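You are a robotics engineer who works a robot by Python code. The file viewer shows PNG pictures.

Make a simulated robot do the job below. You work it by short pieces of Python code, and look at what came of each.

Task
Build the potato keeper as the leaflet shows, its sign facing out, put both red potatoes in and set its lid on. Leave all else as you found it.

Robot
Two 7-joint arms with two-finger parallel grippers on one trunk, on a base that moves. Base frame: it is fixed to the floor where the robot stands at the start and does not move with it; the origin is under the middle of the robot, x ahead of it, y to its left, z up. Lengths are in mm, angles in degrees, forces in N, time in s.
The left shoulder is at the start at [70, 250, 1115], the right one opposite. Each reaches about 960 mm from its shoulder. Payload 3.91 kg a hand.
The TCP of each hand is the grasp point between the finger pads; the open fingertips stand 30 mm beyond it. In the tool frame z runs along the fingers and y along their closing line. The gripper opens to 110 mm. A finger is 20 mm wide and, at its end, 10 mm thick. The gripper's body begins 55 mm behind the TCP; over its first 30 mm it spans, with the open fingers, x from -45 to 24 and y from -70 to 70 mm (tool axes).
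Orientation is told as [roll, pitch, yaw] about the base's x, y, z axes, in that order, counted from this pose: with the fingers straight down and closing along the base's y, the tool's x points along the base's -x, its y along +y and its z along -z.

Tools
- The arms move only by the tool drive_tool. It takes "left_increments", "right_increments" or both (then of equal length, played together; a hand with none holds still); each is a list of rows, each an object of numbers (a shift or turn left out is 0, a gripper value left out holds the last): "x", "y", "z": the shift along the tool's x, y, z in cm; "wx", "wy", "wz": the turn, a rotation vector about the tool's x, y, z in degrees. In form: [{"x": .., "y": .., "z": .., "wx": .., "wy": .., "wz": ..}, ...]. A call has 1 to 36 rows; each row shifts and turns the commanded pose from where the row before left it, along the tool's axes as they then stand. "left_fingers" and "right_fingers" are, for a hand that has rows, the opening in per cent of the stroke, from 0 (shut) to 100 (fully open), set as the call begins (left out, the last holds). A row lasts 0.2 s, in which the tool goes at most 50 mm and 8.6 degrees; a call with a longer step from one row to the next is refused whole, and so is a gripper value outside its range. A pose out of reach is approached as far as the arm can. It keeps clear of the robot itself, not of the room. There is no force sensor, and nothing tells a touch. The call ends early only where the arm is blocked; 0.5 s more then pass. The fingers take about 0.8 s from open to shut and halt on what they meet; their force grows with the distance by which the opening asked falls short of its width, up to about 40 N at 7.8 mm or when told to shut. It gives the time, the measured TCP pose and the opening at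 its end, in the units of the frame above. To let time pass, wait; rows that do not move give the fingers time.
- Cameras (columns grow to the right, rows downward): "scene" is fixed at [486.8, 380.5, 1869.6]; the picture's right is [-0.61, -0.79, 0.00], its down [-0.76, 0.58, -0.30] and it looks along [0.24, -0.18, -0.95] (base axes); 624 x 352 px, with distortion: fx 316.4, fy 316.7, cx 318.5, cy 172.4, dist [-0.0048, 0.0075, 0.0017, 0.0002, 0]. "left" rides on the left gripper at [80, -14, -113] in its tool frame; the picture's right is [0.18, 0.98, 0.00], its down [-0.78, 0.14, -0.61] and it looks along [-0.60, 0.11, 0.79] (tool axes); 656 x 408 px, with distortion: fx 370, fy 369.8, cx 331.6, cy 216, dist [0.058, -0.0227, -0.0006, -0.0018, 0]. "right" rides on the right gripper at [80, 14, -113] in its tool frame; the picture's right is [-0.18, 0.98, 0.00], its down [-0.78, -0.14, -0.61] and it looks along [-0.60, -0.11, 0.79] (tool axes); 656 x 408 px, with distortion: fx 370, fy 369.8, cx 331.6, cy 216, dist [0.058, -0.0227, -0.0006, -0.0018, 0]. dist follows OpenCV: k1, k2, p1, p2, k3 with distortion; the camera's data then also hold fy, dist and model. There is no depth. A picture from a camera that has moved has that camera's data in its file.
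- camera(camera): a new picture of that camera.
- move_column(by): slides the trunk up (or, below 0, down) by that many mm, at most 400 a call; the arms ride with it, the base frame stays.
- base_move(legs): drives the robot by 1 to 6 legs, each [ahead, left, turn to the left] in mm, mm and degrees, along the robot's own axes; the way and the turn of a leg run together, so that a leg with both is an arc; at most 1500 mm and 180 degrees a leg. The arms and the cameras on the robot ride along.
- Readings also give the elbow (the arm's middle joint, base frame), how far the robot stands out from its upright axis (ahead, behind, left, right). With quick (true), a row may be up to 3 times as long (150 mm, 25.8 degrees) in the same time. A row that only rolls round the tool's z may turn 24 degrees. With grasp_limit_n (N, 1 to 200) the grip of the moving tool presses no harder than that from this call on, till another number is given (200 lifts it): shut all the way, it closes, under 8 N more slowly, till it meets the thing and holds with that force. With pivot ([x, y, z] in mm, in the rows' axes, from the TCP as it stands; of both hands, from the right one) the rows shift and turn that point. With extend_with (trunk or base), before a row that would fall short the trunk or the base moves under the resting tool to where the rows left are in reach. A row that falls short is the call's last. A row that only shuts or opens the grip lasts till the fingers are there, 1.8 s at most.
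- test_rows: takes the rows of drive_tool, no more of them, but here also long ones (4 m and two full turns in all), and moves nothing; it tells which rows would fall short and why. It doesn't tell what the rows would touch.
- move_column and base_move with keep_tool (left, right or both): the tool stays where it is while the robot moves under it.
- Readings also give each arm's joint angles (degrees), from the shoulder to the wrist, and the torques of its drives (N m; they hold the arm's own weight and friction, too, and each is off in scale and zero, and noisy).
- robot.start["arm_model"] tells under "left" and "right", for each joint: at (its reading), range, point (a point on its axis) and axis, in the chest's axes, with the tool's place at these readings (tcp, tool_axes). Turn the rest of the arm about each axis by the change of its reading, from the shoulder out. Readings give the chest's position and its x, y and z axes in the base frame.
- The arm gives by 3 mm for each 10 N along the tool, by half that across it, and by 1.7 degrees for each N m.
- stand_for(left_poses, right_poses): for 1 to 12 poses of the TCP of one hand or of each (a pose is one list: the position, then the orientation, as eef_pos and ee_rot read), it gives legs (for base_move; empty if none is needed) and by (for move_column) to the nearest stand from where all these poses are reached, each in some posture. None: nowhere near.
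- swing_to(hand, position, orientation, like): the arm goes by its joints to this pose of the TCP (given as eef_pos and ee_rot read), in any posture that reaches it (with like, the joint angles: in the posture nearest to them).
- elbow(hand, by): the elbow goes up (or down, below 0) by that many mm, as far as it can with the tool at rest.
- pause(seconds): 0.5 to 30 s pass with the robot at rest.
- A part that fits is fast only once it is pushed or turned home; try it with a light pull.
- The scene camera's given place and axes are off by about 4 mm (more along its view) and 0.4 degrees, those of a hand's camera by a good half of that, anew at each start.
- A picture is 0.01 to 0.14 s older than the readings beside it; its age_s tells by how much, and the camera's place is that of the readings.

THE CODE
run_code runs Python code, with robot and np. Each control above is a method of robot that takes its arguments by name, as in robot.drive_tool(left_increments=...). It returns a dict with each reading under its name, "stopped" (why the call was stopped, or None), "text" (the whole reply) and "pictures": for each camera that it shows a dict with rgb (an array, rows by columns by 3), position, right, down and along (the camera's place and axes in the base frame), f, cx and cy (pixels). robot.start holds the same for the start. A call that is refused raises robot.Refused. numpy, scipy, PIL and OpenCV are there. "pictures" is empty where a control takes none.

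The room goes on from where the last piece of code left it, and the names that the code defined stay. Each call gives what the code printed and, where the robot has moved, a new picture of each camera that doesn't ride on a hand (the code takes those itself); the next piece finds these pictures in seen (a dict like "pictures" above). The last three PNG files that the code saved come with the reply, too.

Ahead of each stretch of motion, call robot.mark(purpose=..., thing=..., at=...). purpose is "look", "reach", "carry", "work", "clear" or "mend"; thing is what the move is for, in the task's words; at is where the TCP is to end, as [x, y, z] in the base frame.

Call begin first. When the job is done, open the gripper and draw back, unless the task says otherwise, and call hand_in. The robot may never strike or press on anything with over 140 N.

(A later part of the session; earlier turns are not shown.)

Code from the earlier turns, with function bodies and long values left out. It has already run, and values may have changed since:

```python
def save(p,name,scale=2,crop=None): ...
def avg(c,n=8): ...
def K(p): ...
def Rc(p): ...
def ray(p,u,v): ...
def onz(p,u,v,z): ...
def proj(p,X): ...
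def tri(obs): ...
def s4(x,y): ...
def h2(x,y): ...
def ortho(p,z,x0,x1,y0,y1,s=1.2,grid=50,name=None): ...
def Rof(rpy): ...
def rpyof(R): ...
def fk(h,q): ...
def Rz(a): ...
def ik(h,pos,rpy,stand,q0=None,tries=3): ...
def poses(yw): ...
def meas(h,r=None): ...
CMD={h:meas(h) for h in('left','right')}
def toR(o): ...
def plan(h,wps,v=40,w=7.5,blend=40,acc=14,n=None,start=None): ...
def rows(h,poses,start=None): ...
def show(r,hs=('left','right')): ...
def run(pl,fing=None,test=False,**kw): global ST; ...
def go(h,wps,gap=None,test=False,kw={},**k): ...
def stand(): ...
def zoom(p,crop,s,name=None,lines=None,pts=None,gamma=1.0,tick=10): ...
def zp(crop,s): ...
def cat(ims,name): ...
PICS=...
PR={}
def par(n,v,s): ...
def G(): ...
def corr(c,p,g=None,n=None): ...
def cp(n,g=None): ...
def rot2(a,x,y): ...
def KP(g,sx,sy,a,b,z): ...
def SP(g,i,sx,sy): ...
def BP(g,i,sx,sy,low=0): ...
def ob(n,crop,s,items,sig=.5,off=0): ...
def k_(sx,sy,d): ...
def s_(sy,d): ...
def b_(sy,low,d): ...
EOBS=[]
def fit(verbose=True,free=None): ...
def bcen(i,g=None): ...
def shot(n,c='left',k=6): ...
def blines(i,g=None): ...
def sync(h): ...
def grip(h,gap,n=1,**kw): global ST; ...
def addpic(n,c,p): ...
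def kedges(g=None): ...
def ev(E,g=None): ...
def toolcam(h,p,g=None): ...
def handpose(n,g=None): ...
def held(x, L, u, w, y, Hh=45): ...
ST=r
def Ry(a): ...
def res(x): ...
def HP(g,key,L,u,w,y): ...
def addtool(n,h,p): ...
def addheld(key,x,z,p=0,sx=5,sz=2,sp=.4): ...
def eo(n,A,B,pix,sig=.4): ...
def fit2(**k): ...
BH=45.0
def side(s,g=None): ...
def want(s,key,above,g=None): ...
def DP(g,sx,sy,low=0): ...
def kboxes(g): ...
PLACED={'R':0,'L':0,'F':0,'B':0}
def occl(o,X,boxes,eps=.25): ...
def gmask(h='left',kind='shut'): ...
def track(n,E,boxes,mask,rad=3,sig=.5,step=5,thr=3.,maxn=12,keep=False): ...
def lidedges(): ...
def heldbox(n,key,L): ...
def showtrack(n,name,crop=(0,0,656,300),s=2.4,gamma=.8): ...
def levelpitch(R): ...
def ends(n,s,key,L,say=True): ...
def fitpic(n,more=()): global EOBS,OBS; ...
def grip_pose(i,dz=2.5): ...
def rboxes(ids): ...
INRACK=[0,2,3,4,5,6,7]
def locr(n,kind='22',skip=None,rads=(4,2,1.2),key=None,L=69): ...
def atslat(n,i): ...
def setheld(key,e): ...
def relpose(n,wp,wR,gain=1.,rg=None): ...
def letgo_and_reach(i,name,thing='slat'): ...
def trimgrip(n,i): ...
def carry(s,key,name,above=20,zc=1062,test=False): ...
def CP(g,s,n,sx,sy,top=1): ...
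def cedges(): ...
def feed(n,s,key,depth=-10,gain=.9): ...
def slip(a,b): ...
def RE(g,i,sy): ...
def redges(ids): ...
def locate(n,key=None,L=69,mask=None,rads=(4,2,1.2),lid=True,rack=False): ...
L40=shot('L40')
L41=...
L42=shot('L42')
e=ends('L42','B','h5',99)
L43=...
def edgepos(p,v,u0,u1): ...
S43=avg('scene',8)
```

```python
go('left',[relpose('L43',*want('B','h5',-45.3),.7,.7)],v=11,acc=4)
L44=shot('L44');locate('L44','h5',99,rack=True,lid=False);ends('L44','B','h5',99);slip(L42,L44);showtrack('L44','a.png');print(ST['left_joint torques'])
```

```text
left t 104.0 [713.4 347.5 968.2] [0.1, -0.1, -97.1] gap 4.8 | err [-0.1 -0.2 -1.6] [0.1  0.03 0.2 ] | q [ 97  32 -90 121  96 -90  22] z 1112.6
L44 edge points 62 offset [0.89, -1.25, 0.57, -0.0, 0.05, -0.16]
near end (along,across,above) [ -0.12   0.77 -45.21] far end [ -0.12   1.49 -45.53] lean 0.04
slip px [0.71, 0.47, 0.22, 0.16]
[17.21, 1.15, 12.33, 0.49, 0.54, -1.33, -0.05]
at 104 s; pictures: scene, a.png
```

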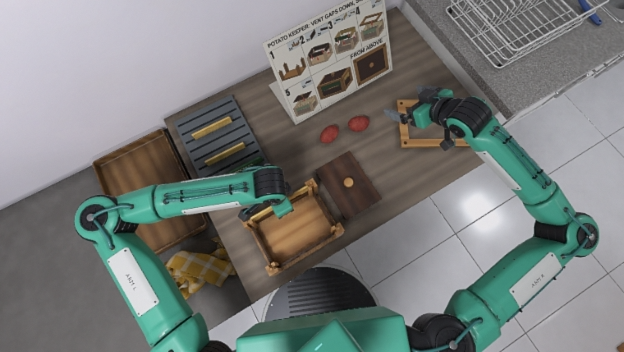

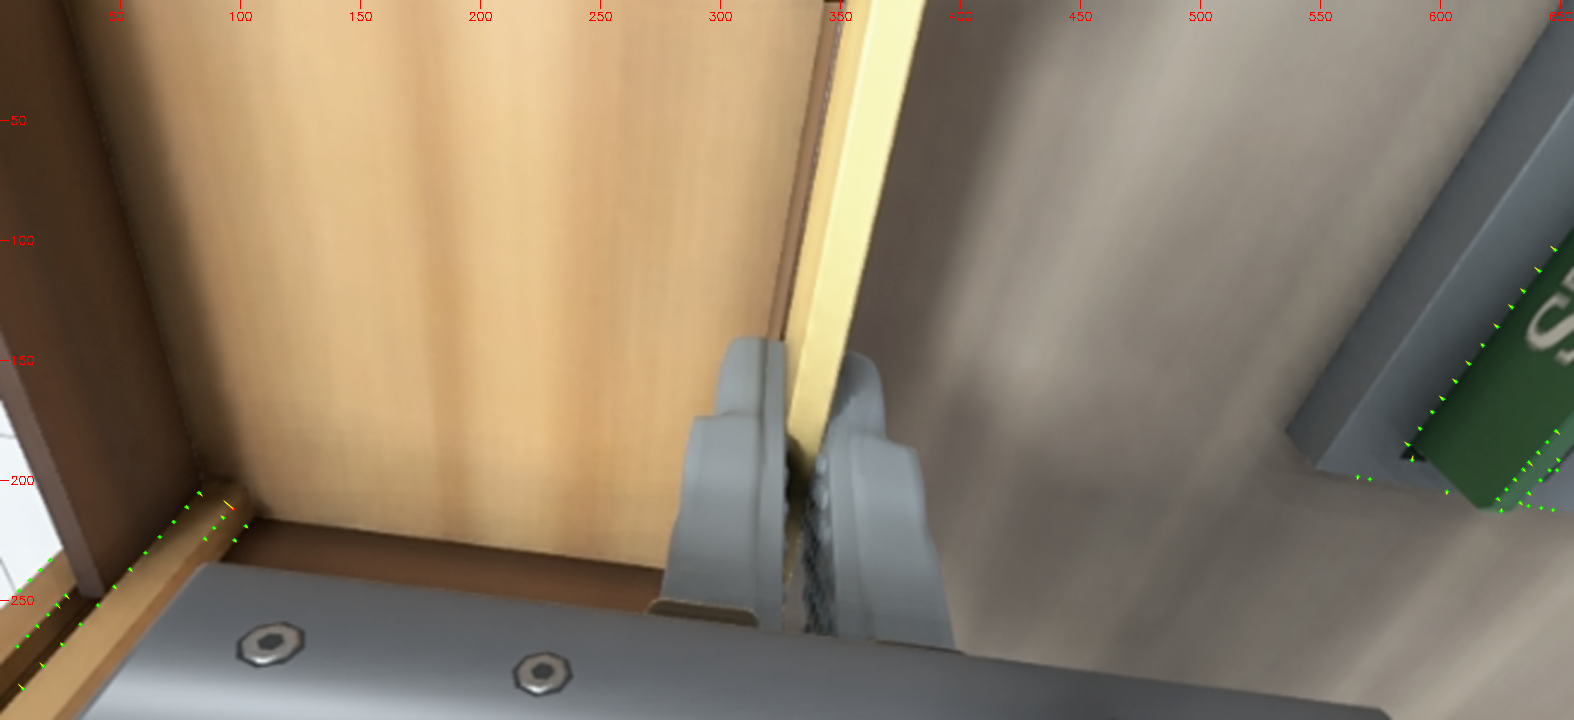

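```python
PLACED['B']=2
letgo_and_reach(0,'sign')
L45=shot('L45');locr('L45',rads=(7,4,2,1.2));atslat('L45',0);showtrack('L45','a.png')
S45=avg('scene',8);zoom(S45,(230,165,355,285),8,'b.png');
```

```text
left t 104.7 [714.7 347.3 966.9] [0.0, 0.0, -97.1] gap 21.9 | err [ 1.2 -0.4 -2.9] [0.21 0.12 0.2 ] | q [ 97  32 -90 121  96 -90  22] z 1114.8
left t 108.0 [901.4 401.6 914.4] [-0.2, 0.1, -98.2] gap 21.9 | err [ 1.   0.3 -1.3] [0.13 0.18 0.16] | q [ 91  45 -92 103  90 -88 -10] z 1111.3
L45 edge points 108 offset [-0.45, 0.27, -0.04, 0.08, -0.06, -0.02]
slat top ends in tool [94.49 -0.17  2.13] [-96.57  -0.59   2.57] slot y -0.15 -0.57
at 108 s; pictures: scene, a.png, b.png
```

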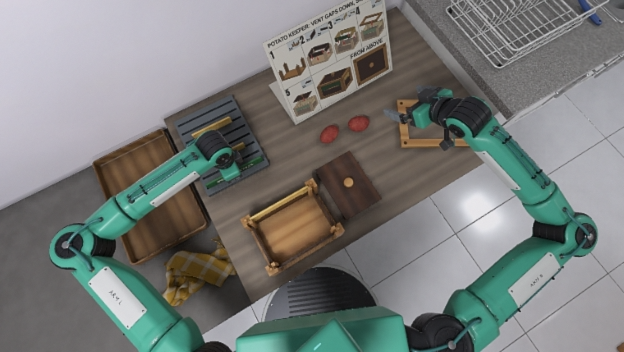

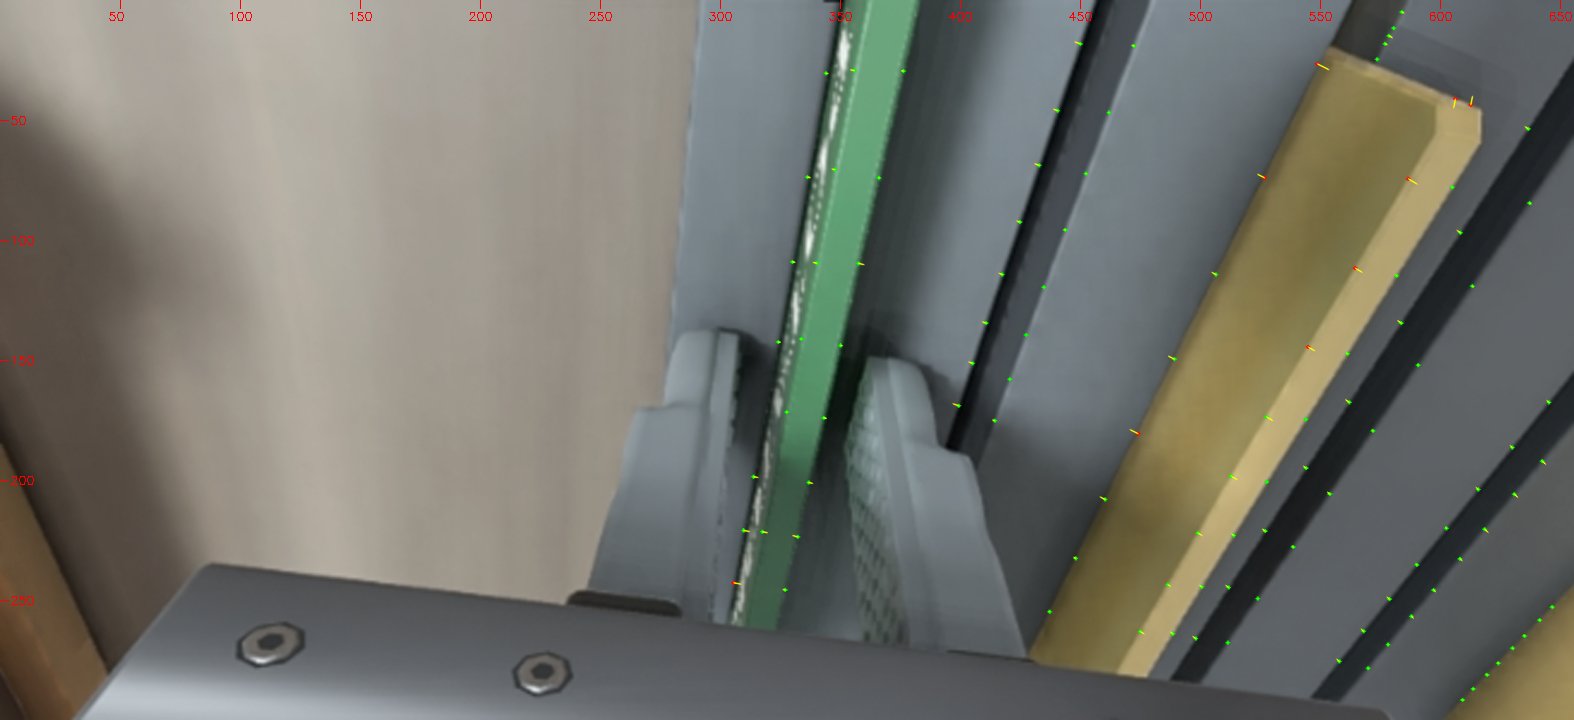

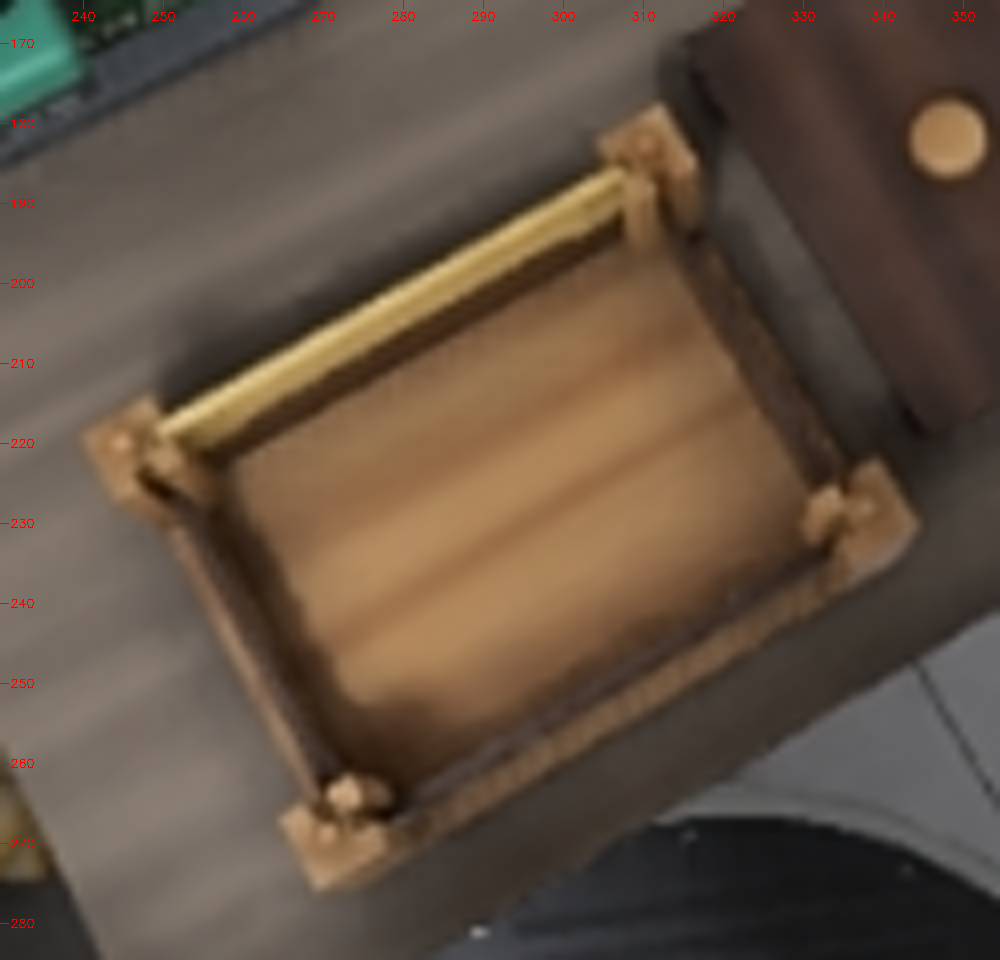

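```python
grip('left',0)
L46=shot('L46');locr('L46','shut',skip=0,rads=(5,3,2,1.2));e=atslat('L46',0);setheld('h6',e);PR['h6x'][0]-=.25
zoom(cp('L46'),(520,0,640,80),8,'c.png',lines=ev(redges([2])),gamma=.7)
if max(abs(e[0][1]),abs(e[1][1]))<1.0:
    INRACK.remove(0)
    carry('F','h6','sign')
    L47=shot('L47');locate('L47','h6',99,rads=(6,4,2,1.2),lid=False);ends('L47','F','h6',99)
    showtrack('L47','a.png')
    cat([zoom(L46,(310,0,400,150),6,gamma=.8),zoom(L47,(310,0,400,150),6,gamma=.8)],'b.png')
```

```text
left t 108.7 [901.7 401.9 914.6] [-0.3, 0.1, -98.2] gap 5.0 | err [ 1.3  0.6 -1.1] [0.14 0.28 0.16] | q [ 91  46 -92 103  91 -88 -10] z 1111.2
L46 edge points 95 offset [-0.58, 0.32, -0.29, 0.05, -0.1, -0.0]
slat top ends in tool [94.14 -0.26  2.65] [-96.93  -0.6    3.05] slot y -0.21 -0.53
18 every row is in reach
left t 112.5 [ 564.5  367.7 1033.1] [0.0, -0.2, -97.3] gap 5.0 | err [ 0.4  0.3 -1.8] [-0.08  0.01 -0.1 ] | q [107  20 -83 133 110 -88  46] z 1115.5
L47 edge points 61 offset [0.07, 0.44, 0.35, 0.0, -0.0, 0.07]
near end (along,across,above) [-0.64  1.29 17.83] far end [-0.64  1.37 18.65] lean 0.11
at 113 s; pictures: scene, c.png, a.png, b.png
```

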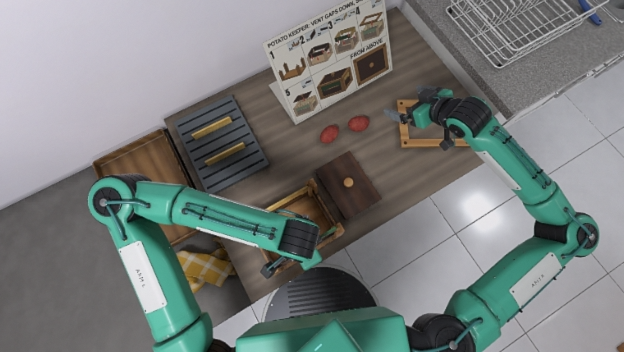

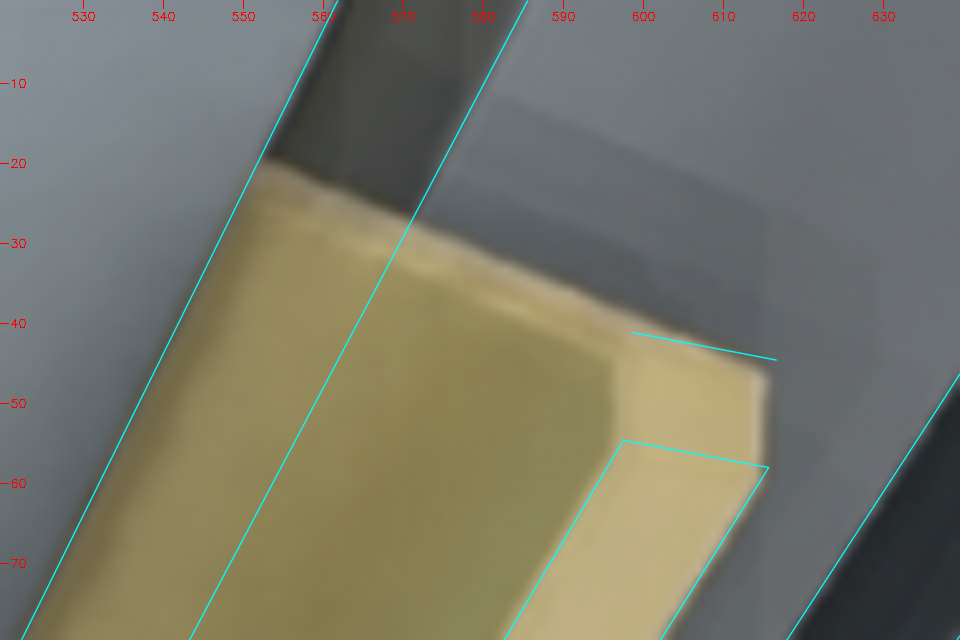

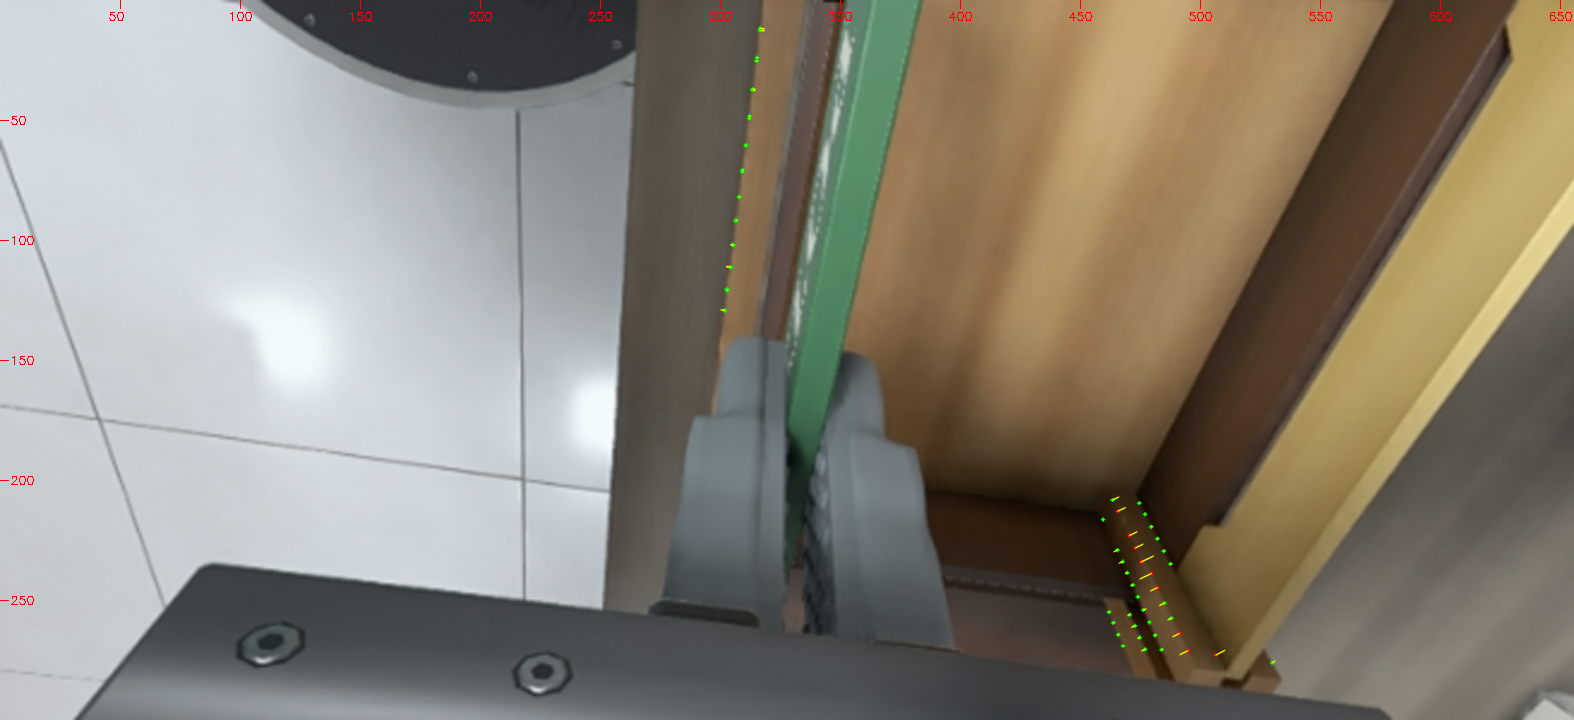

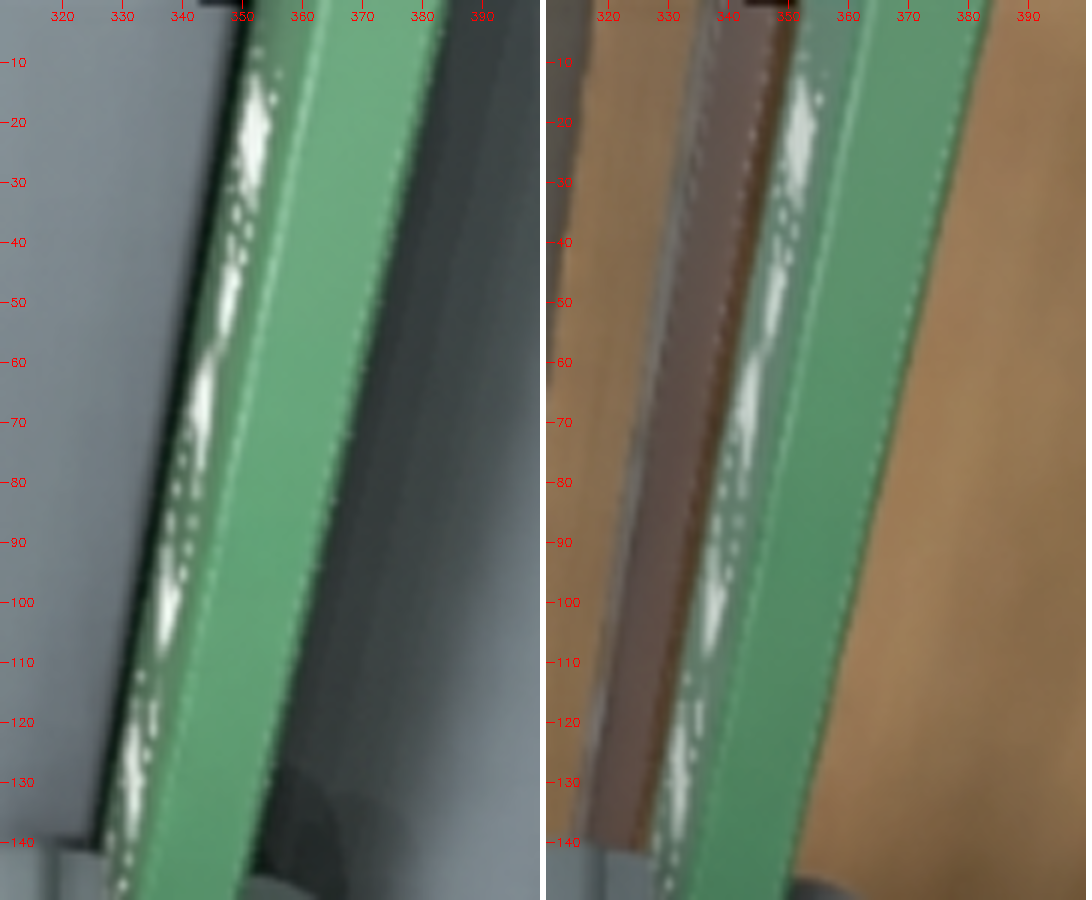

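```python
def CP(g,s,n,sx,sy,top=1):
    c=g['pw']/2;z=g['zt']+g['tb']+BH*(n-1+top);o=g[f'c{s}{n}{sx}{top}']
    if s in'RL': x,y=sy*58,(g['B']-c)*(1 if s=='L' else -1)+sx*g['bt']/2+o
    else: x,y=(g['A']-c)*(1 if s=='B' else -1)+sx*g['bt']/2+o,sy*88
    a,b=rot2(g['kw'],x,y);return np.array([g['kx']+a,g['ky']+b,z])
def cedge(s,n,sx,top):
    k=f'c{s}{n}{sx}{top}'
    if k not in PR: par(k,0.,1.)
    return ((CP,(s,n,sx,-1,top)),(CP,(s,n,sx,1,top)))
eR=cedge('R',1,1,0)
def resid(n,ed,rad=2.5):
    keep=list(EOBS);track(n,[ed],[],gmask(),rad);o=[x for x in EOBS if x[0]==n];EOBS[:]=keep
    if not o: return None
    o=o[0];g=G();a=ed[0][0](g,*ed[0][1]);b=ed[1][0](g,*ed[1][1]);e=((proj(cp(n),a+np.outer(o[2],b-a))-o[3])*o[4]).sum(1);return len(e),np.median(e).round(2),e.std().round(2)
for n in['L28','L29','L30','L47','L35','L36','L37','L41','L42','L43']: print(n,resid(n,eR),resid(n,lidedges()[3]))
```

```text
L28 (10, np.float64(-0.37), np.float64(0.13)) (8, np.float64(-0.38), np.float64(0.1))
L29 (9, np.float64(-1.87), np.float64(0.1)) (10, np.float64(-0.19), np.float64(0.83))
L30 (9, np.float64(-0.37), np.float64(0.06)) (6, np.float64(0.37), np.float64(0.22))
L47 (8, np.float64(-0.13), np.float64(0.1)) (7, np.float64(-0.5), np.float64(0.13))
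L35 (12, np.float64(-0.25), np.float64(0.06)) (12, np.float64(0.25), np.float64(0.16))
L36 (12, np.float64(-0.19), np.float64(0.06)) (12, np.float64(0.13), np.float64(0.08))
L37 (12, np.float64(-0.13), np.float64(0.06)) (12, np.float64(0.25), np.float64(0.43))
L41 (12, np.float64(0.0), np.float64(0.07)) (12, np.float64(0.25), np.float64(0.12))
L42 (12, np.float64(0.0), np.float64(0.07)) (12, np.float64(0.0), np.float64(0.1))
L43 (12, np.float64(0.0), np.float64(0.08)) (11, np.float64(0.13), np.float64(0.39))
at 113 s; pictures: none, as the robot has not moved
```

```python
PR['cR110'][0]=0.
def locate(n,key=None,L=69,mask=None,rads=(4,2,1.2),lid=True,rack=False,extra=()):
    h=PICS[n][0];m=gmask(h) if mask is None else mask
    for j in range(3): PR[f'{n}p{j}'][2]=2.;PR[f'{n}r{j}'][2]=.12
    for rad in rads:
        hb=(heldbox(n,key,L) if key else []);bx=kboxes(G())+hb+(rboxes(INRACK) if rack else [])
        k=track(n,kedges()+(lidedges() if lid else [])+(redges(INRACK) if rack else []),bx,m,rad)
        if extra: k+=track(n,extra,hb+kboxes(G())[:20],m,rad,keep=True,sig=.6)
        fitpic(n)
    g=G();print(n,'edge points',k,'offset',[round(float(g[f'{n}{a}{j}']),2) for a in'pr' for j in range(3)])
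locate('L47','h6',99,rads=(2,1.2),lid=False,extra=[eR]);ends('L47','F','h6',99)
go('left',[relpose('L47',*want('F','h6',3),.85,.6)],v=8)
L48=shot('L48');locate('L48','h6',99,lid=False,extra=[eR]);e=ends('L48','F','h6',99)
if max(abs(e[0][1]),abs(e[1][1]))<1.0 and abs(e[0][0])<1.2:
    feed('L48','F','h6',gain=.7)
    L49=shot('L49');locate('L49','h6',99,lid=False,extra=[eR]);ends('L49','F','h6',99);slip(L48,L49);showtrack('L49','a.png')
    cat([zoom(L48,(310,0,400,150),6,gamma=.8),zoom(L49,(310,0,400,150),6,gamma=.8)],'b.png')
```

```text
L47 edge points 69 offset [0.08, 0.3, 0.55, 0.01, -0.0, 0.07]
near end (along,across,above) [-0.64  1.29 17.59] far end [-0.64  1.37 18.4 ] lean 0.11
left t 113.5 [ 562.8  367.8 1017.4] [0.0, -0.1, -97.1] gap 5.0 | err [-0.3 -0.1 -2.5] [-0.13 -0.05  0.11] | q [105  20 -85 133 108 -88  47] z 1115.5
L48 edge points 62 offset [0.18, 0.53, 0.96, 0.02, 0.0, 0.09]
near end (along,across,above) [-0.77  0.09  2.3 ] far end [-0.77  0.19  2.52] lean -0.11
left t 114.6 [ 562.2  366.3 1005.8] [-0.1, 0.0, -97.1] gap 5.0 | err [-0.9 -2.1 -1.7] [-0.04  0.09  0.12] | q [104  20 -86 134 106 -87  48] z 1115.5
L49 edge points 57 offset [-0.56, 0.48, -0.17, 0.01, -0.01, 0.05]
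near end (along,across,above) [ -0.4   -0.34 -10.73] far end [ -0.39   0.02 -10.43] lean -0.03
slip px [-0.14, -0.07, -0.04, -0.04]
at 115 s; pictures: scene, a.png, b.png
```

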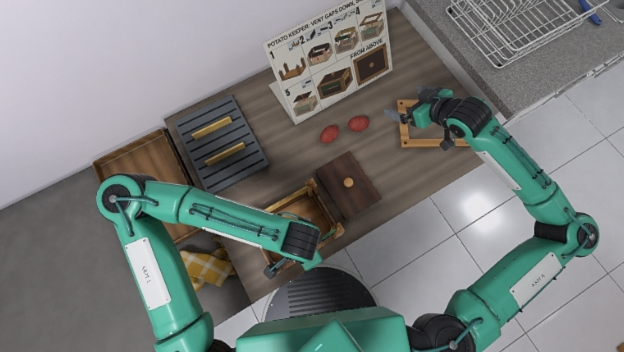

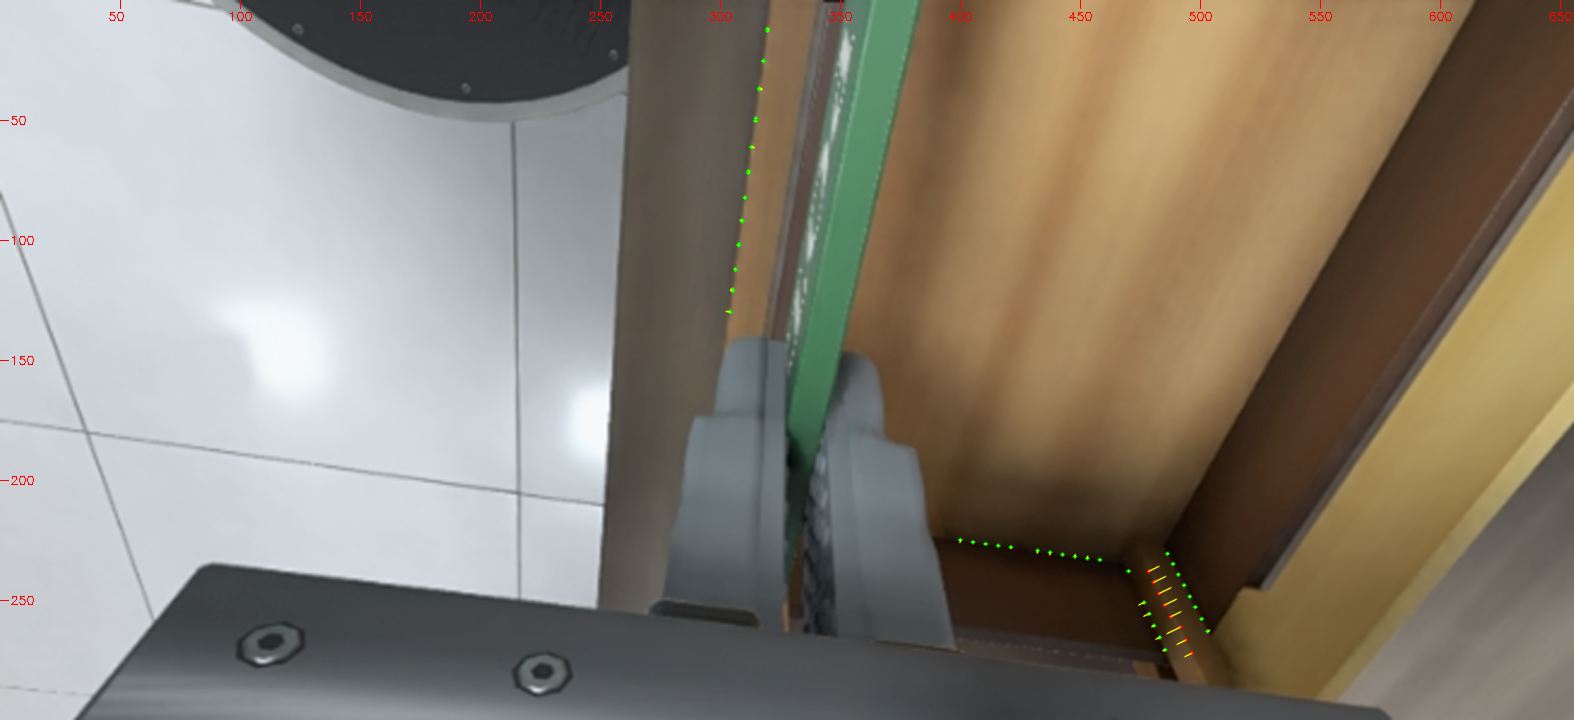

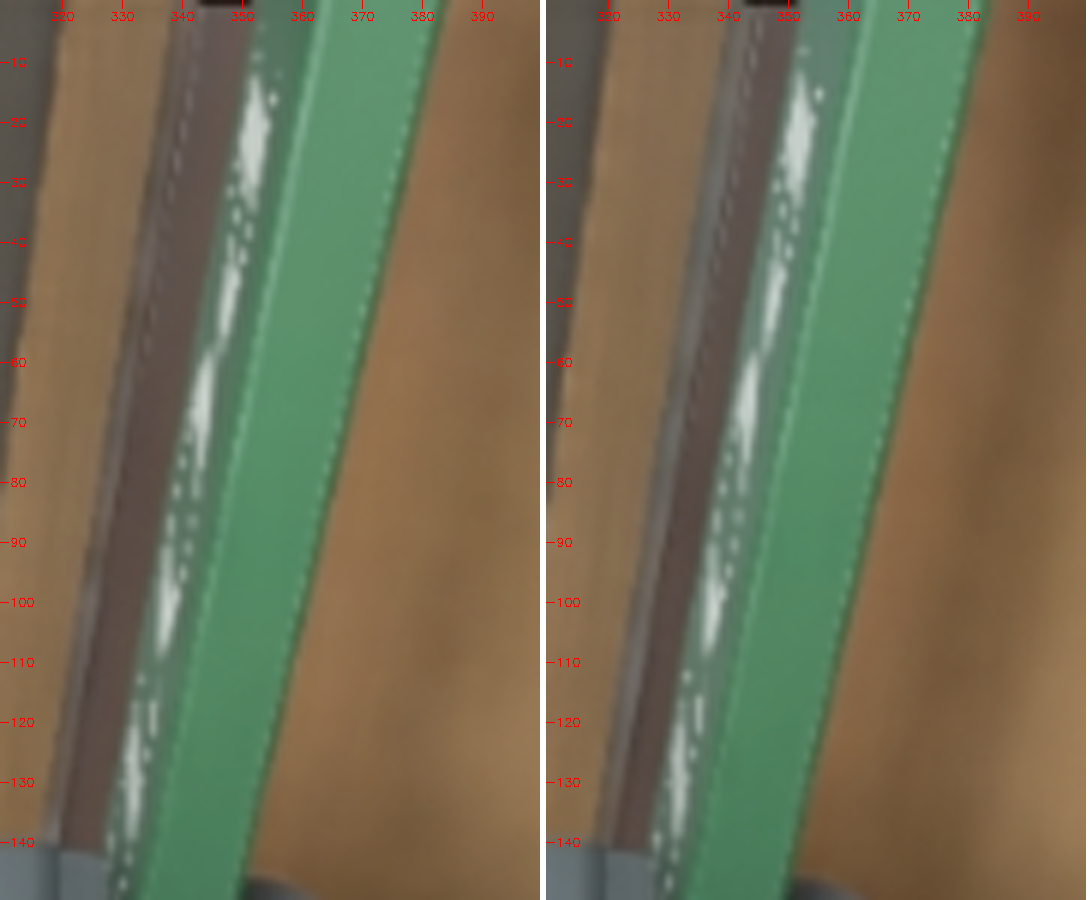

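```python
go('left',[relpose('L49',*want('F','h6',-45.3),.7,.5)],v=11,acc=4)
L50=shot('L50');locate('L50','h6',99,lid=False,extra=[eR]);ends('L50','F','h6',99);slip(L49,L50);showtrack('L50','a.png');print(ST['left_joint torques'])
cat([zoom(L48,(310,0,400,150),6,gamma=.8),zoom(L50,(310,0,400,150),6,gamma=.8)],'b.png')
```

```text
left t 116.0 [561.9 367.  971.7] [0.0, 0.0, -97.0] gap 5.0 | err [-1.3 -1.6 -1.1] [-0.09  0.    0.28] | q [102  19 -90 135 100 -85  49] z 1116.5
L50 edge points 41 offset [0.99, 0.3, 0.34, -0.0, 0.01, 0.0]
near end (along,across,above) [ -0.18  -0.57 -43.44] far end [ -0.18  -0.09 -43.6 ] lean -0.17
slip px [0.04, 0.02, 0.01, -0.0]
[14.99, 0.05, 11.07, 0.77, 0.67, 0.2, 0.0]
at 116 s; pictures: scene, a.png, b.png
```

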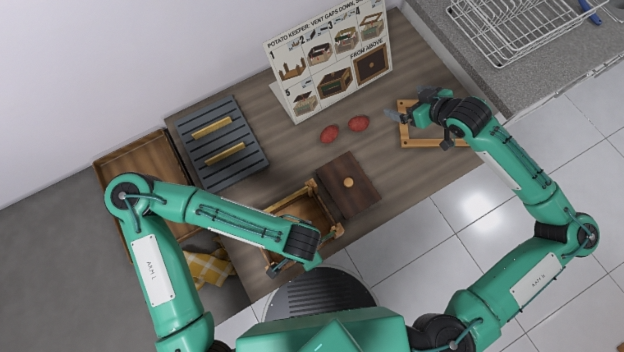

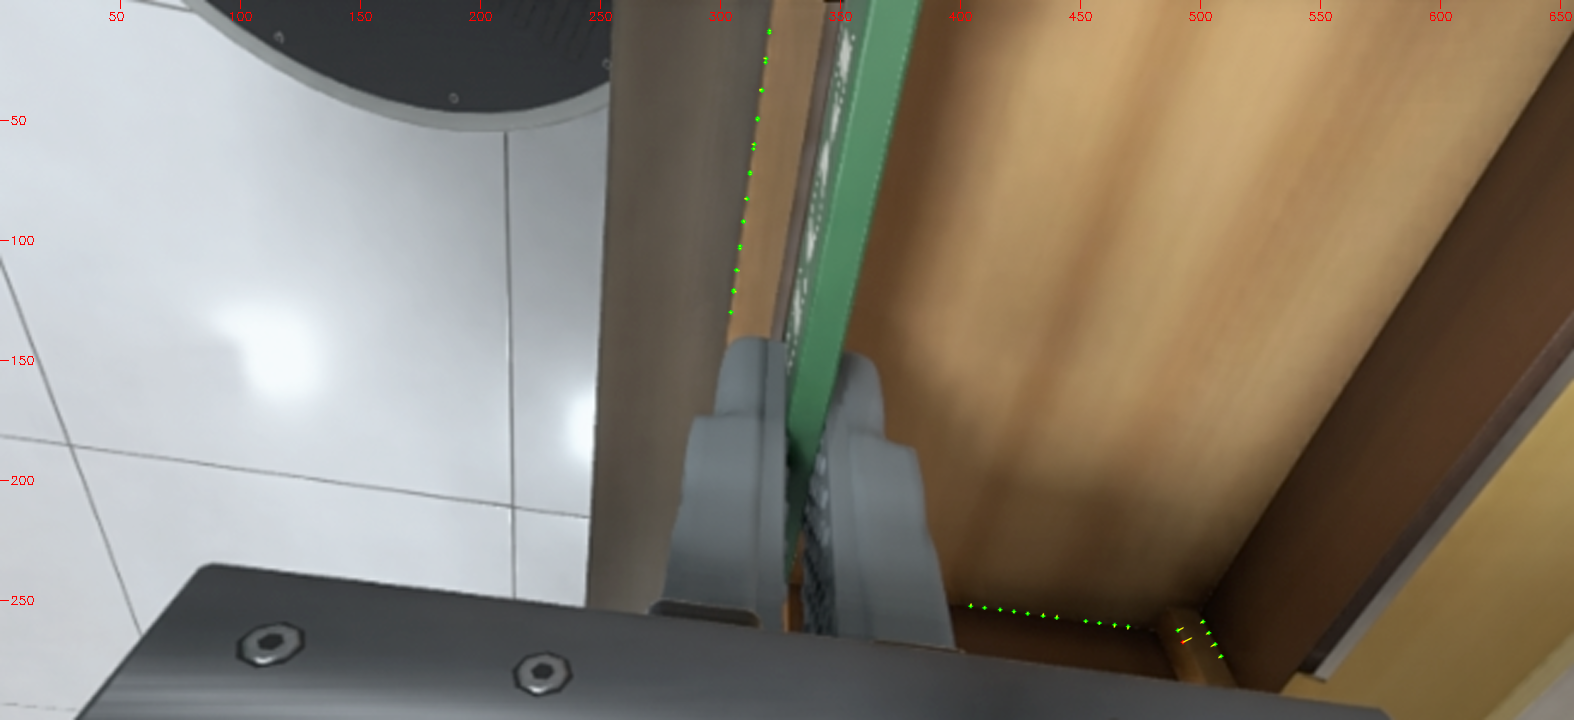

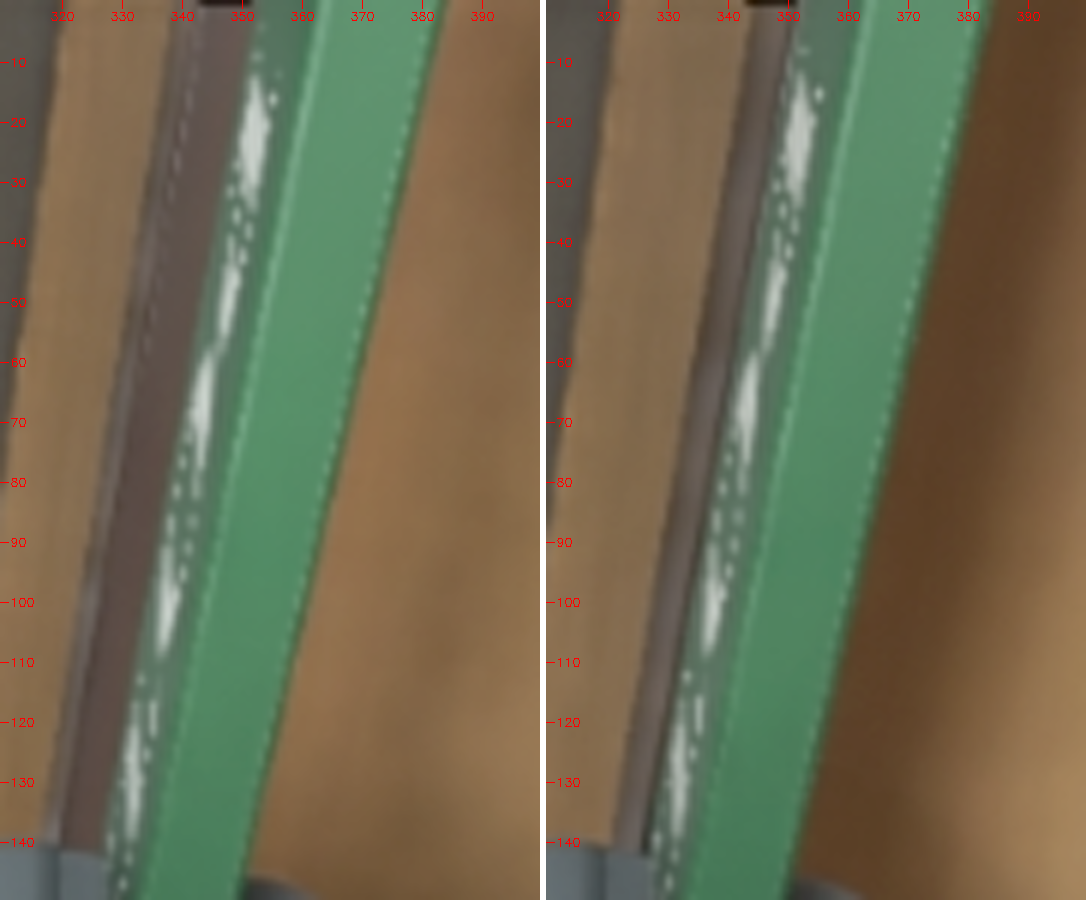

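```python
PLACED['F']=2
p0,R0_=CMD['left']
robot.mark(purpose='clear',thing='sign',at=np.r_[p0[:2],1040].round().tolist())
grip('left',22)
L51=shot('L51');cat([zoom(L50,(310,0,400,150),6,gamma=.8),zoom(L51,(310,0,400,150),6,gamma=.8)],'b.png')
locate('L51',mask=gmask('left','22'),lid=False,extra=[eR])
gp,gR=grip_pose(2,4.5)
robot.mark(purpose='reach',thing='short light slat',at=gp.round().tolist())
go('left',[(np.r_[p0[:2],1058],R0_),(gp+[0,0,105],gR),(gp+[0,0,42],gR,26),(gp,gR,14)],blend=26,v=42,w=8)
L52=shot('L52');locr('L52',rads=(7,4,2,1.2));atslat('L52',2);showtrack('L52','a.png');
```

```text
left t 116.6 [561.9 367.2 972.1] [0.0, 0.1, -97.0] gap 22.1 | err [-1.3 -1.4 -0.7] [ 0.01 -0.01  0.28] | q [102  19 -90 135 100 -85  49] z 1116.5
L51 edge points 38 offset [0.81, -0.1, 1.02, 0.0, 0.0, 0.03]
left t 121.0 [971.5 389.9 913.9] [-0.1, -0.1, -98.1] gap 22.1 | err [-0.2 -0.7 -1.8] [-0.08  0.11  0.26] | q [ 90  42 -91  89  90 -88 -21] z 1112.1
L52 edge points 136 offset [-1.18, -0.4, 0.17, 0.01, 0.02, -0.01]
slat top ends in tool [66.05 -0.32  1.99] [-65.24  -0.83   2.53] slot y -0.26 -0.94
at 121 s; pictures: scene, b.png, a.png
```

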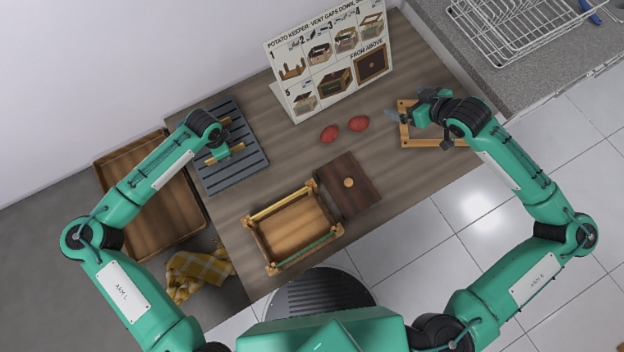

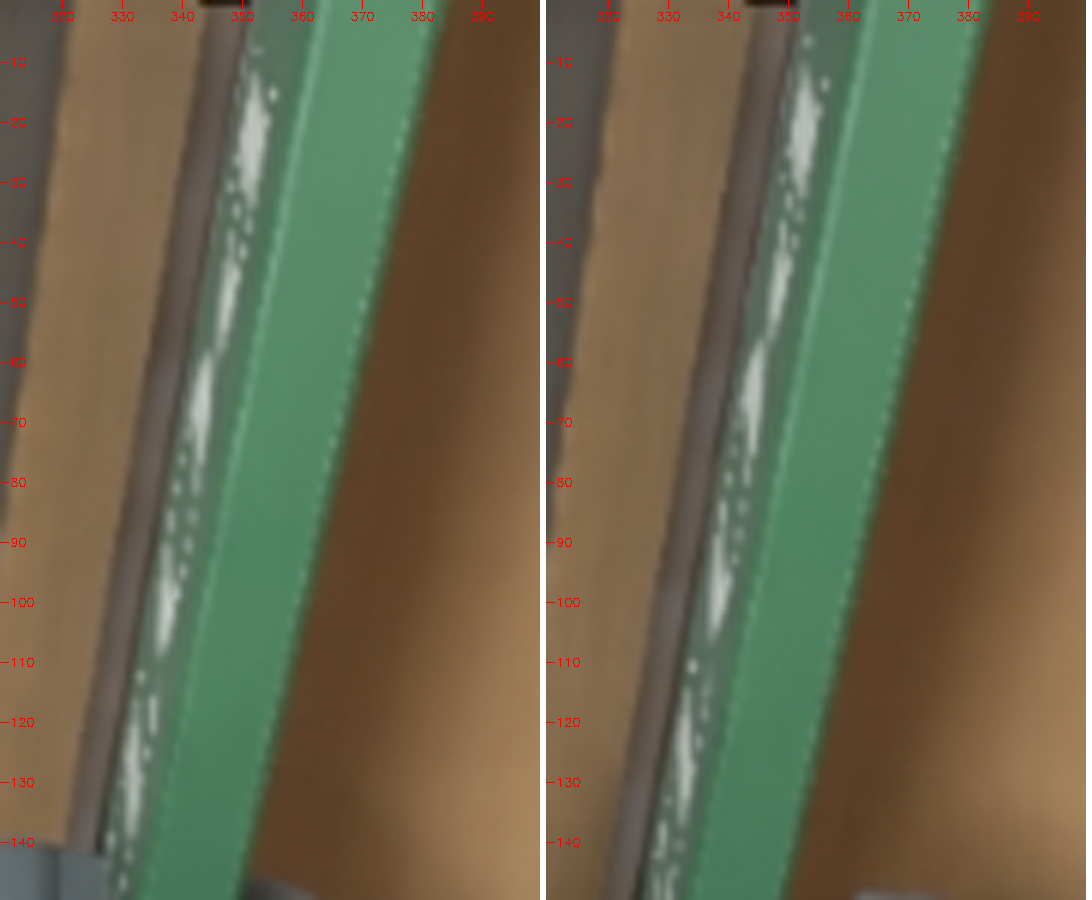

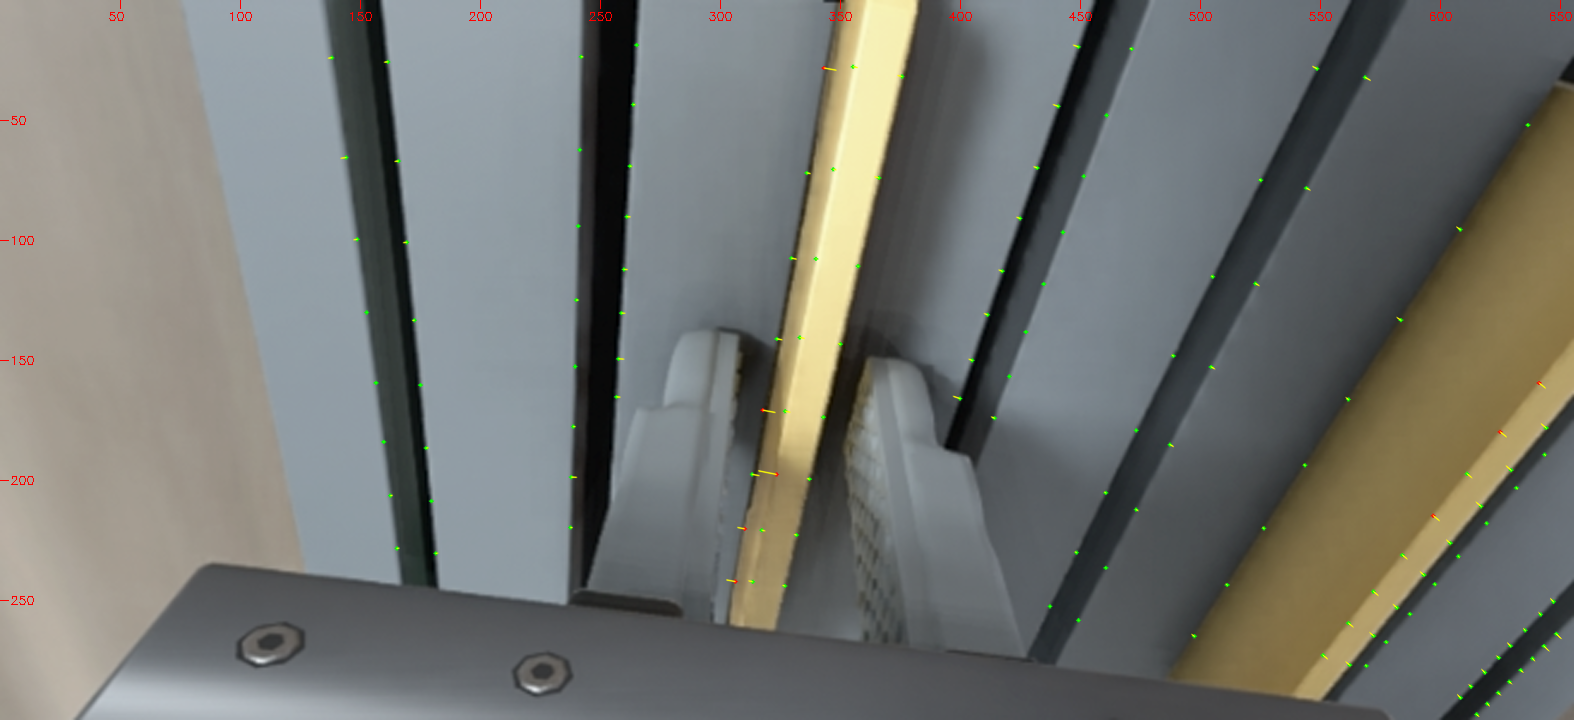

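```python
gp,gR=grip_pose(2,2.5)
tp,tR=relpose('L52',gp+gR[:,0]*1.8,gR,.8,.6)
run({'left':[(tp,tR)]},{'left':11});grip('left',0)
L53=shot('L53');locr('L53','shut',skip=2,rads=(5,3,2,1.2));e=atslat('L53',2);setheld('h7',e)
g=G();T=toolcam('left',L53)
def hl(key,L): 
    g=G();f=lambda u,w,y:HP(g,key,L,u,w,y)
    return [(f(L-3.06,0,-1),f(L-3.06,0,1)),(f(L,2.9,-1),f(L,2.9,1)),(f(L-3,0,1),f(0,0,1)),(f(L-3,0,-1),f(0,0,-1))]
cat([zoom(T,(340,0,400,50),12,gamma=2.2),zoom(T,(340,0,400,50),12,gamma=2.2,lines=hl('h7',68.7))],'b.png')
```

```text
left t 121.7 [970.7 391.3 914. ] [-0.1, -0.1, -98.1] gap 10.7 | err [-0.8 -1.1 -1.9] [-0.22  0.2   0.37] | q [ 90  42 -91  89  90 -89 -21] z 1112.1
left t 122.3 [972.2 391.7 913.2] [-0.2, 0.0, -98.6] gap 4.3 | err [ 0.7 -0.7 -2.7] [-0.1   0.28 -0.13] | q [ 90  42 -91  89  90 -89 -21] z 1112.1
L53 edge points 120 offset [0.24, 0.03, 0.03, 0.01, 0.04, 0.01]
slat top ends in tool [63.3  -0.56  2.52] [-68.     0.03   2.76] slot y -0.76 0.27
at 122 s; pictures: scene, b.png
```

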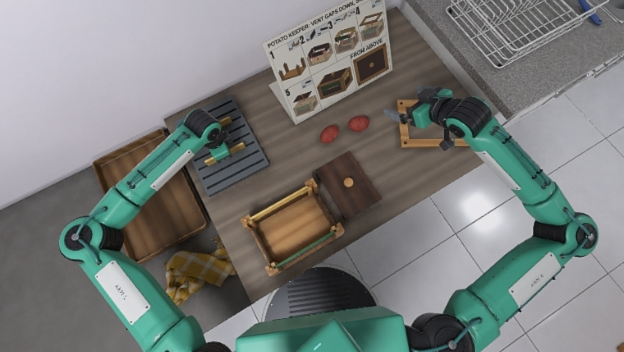

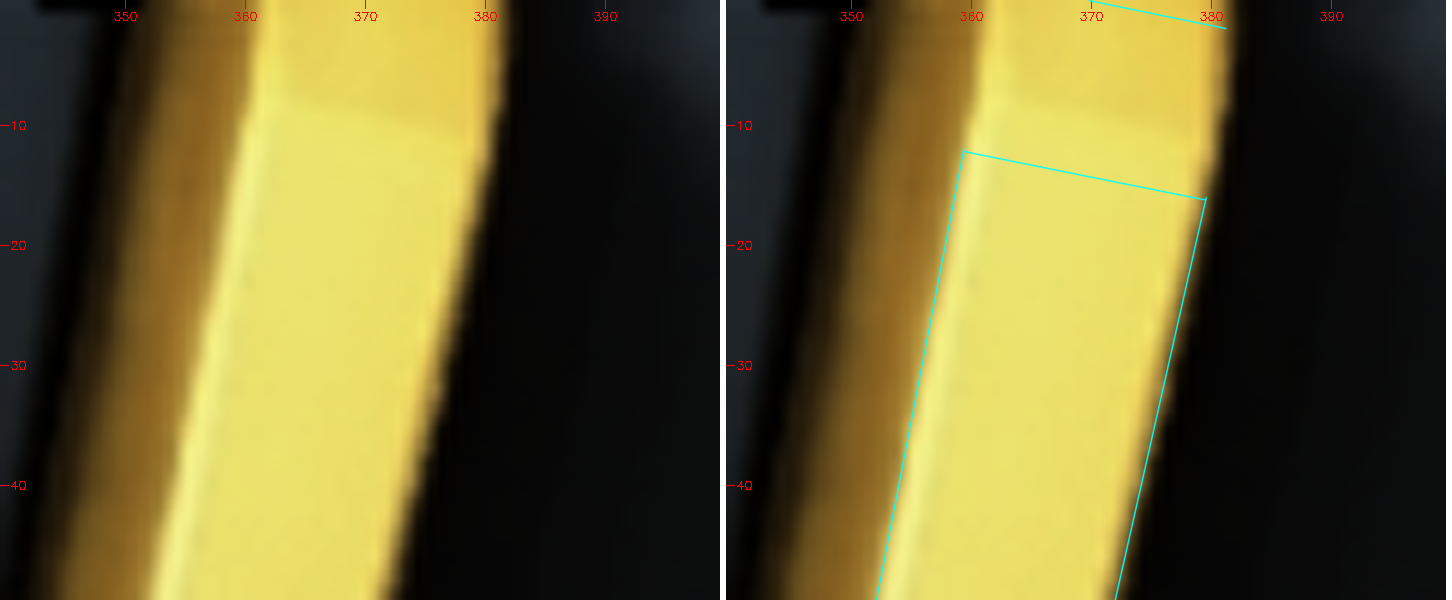

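```python
def setend(key,T,u,v,L=68.7):
    for it in range(4):
        g=G();a=proj(T,[HP(g,key,L,L-3.06,0,0),HP(g,key,L,L-2.06,0,0)]);vv=v+(a[0,0]-u)*.2
        PR[key+'x'][0]+=(vv-a[0,1])/(a[1,1]-a[0,1])
    print(key,'x',round(PR[key+'x'][0],2))
setend('h7',T,370,9.4)
INRACK.remove(2)
carry('R','h7','short light slat')
L54=shot('L54');locate('L54','h7',69,rads=(6,4,2,1.2));ends('L54','R','h7',69);showtrack('L54','a.png')
cat([zoom(L53,(310,0,400,150),6,gamma=1.6),zoom(L54,(310,0,400,150),6,gamma=1.)],'b.png')
```

```text
h7 x -1.2
21 every row is in reach
left t 126.9 [ 627.4  248.6 1033.9] [-0.1, -0.3, 173.0] gap 4.3 | err [ 0.3 -2.4 -0.8] [0.12 0.18 0.2 ] | q [ 99  12 -82 110 102 -96 -58] z 1113.8
L54 edge points 61 offset [0.47, 0.83, -0.24, -0.03, 0.02, 0.02]
near end (along,across,above) [ 1.28  0.65 19.59] far end [ 1.28  1.36 20.39] lean -0.18
at 127 s; pictures: scene, a.png, b.png
```

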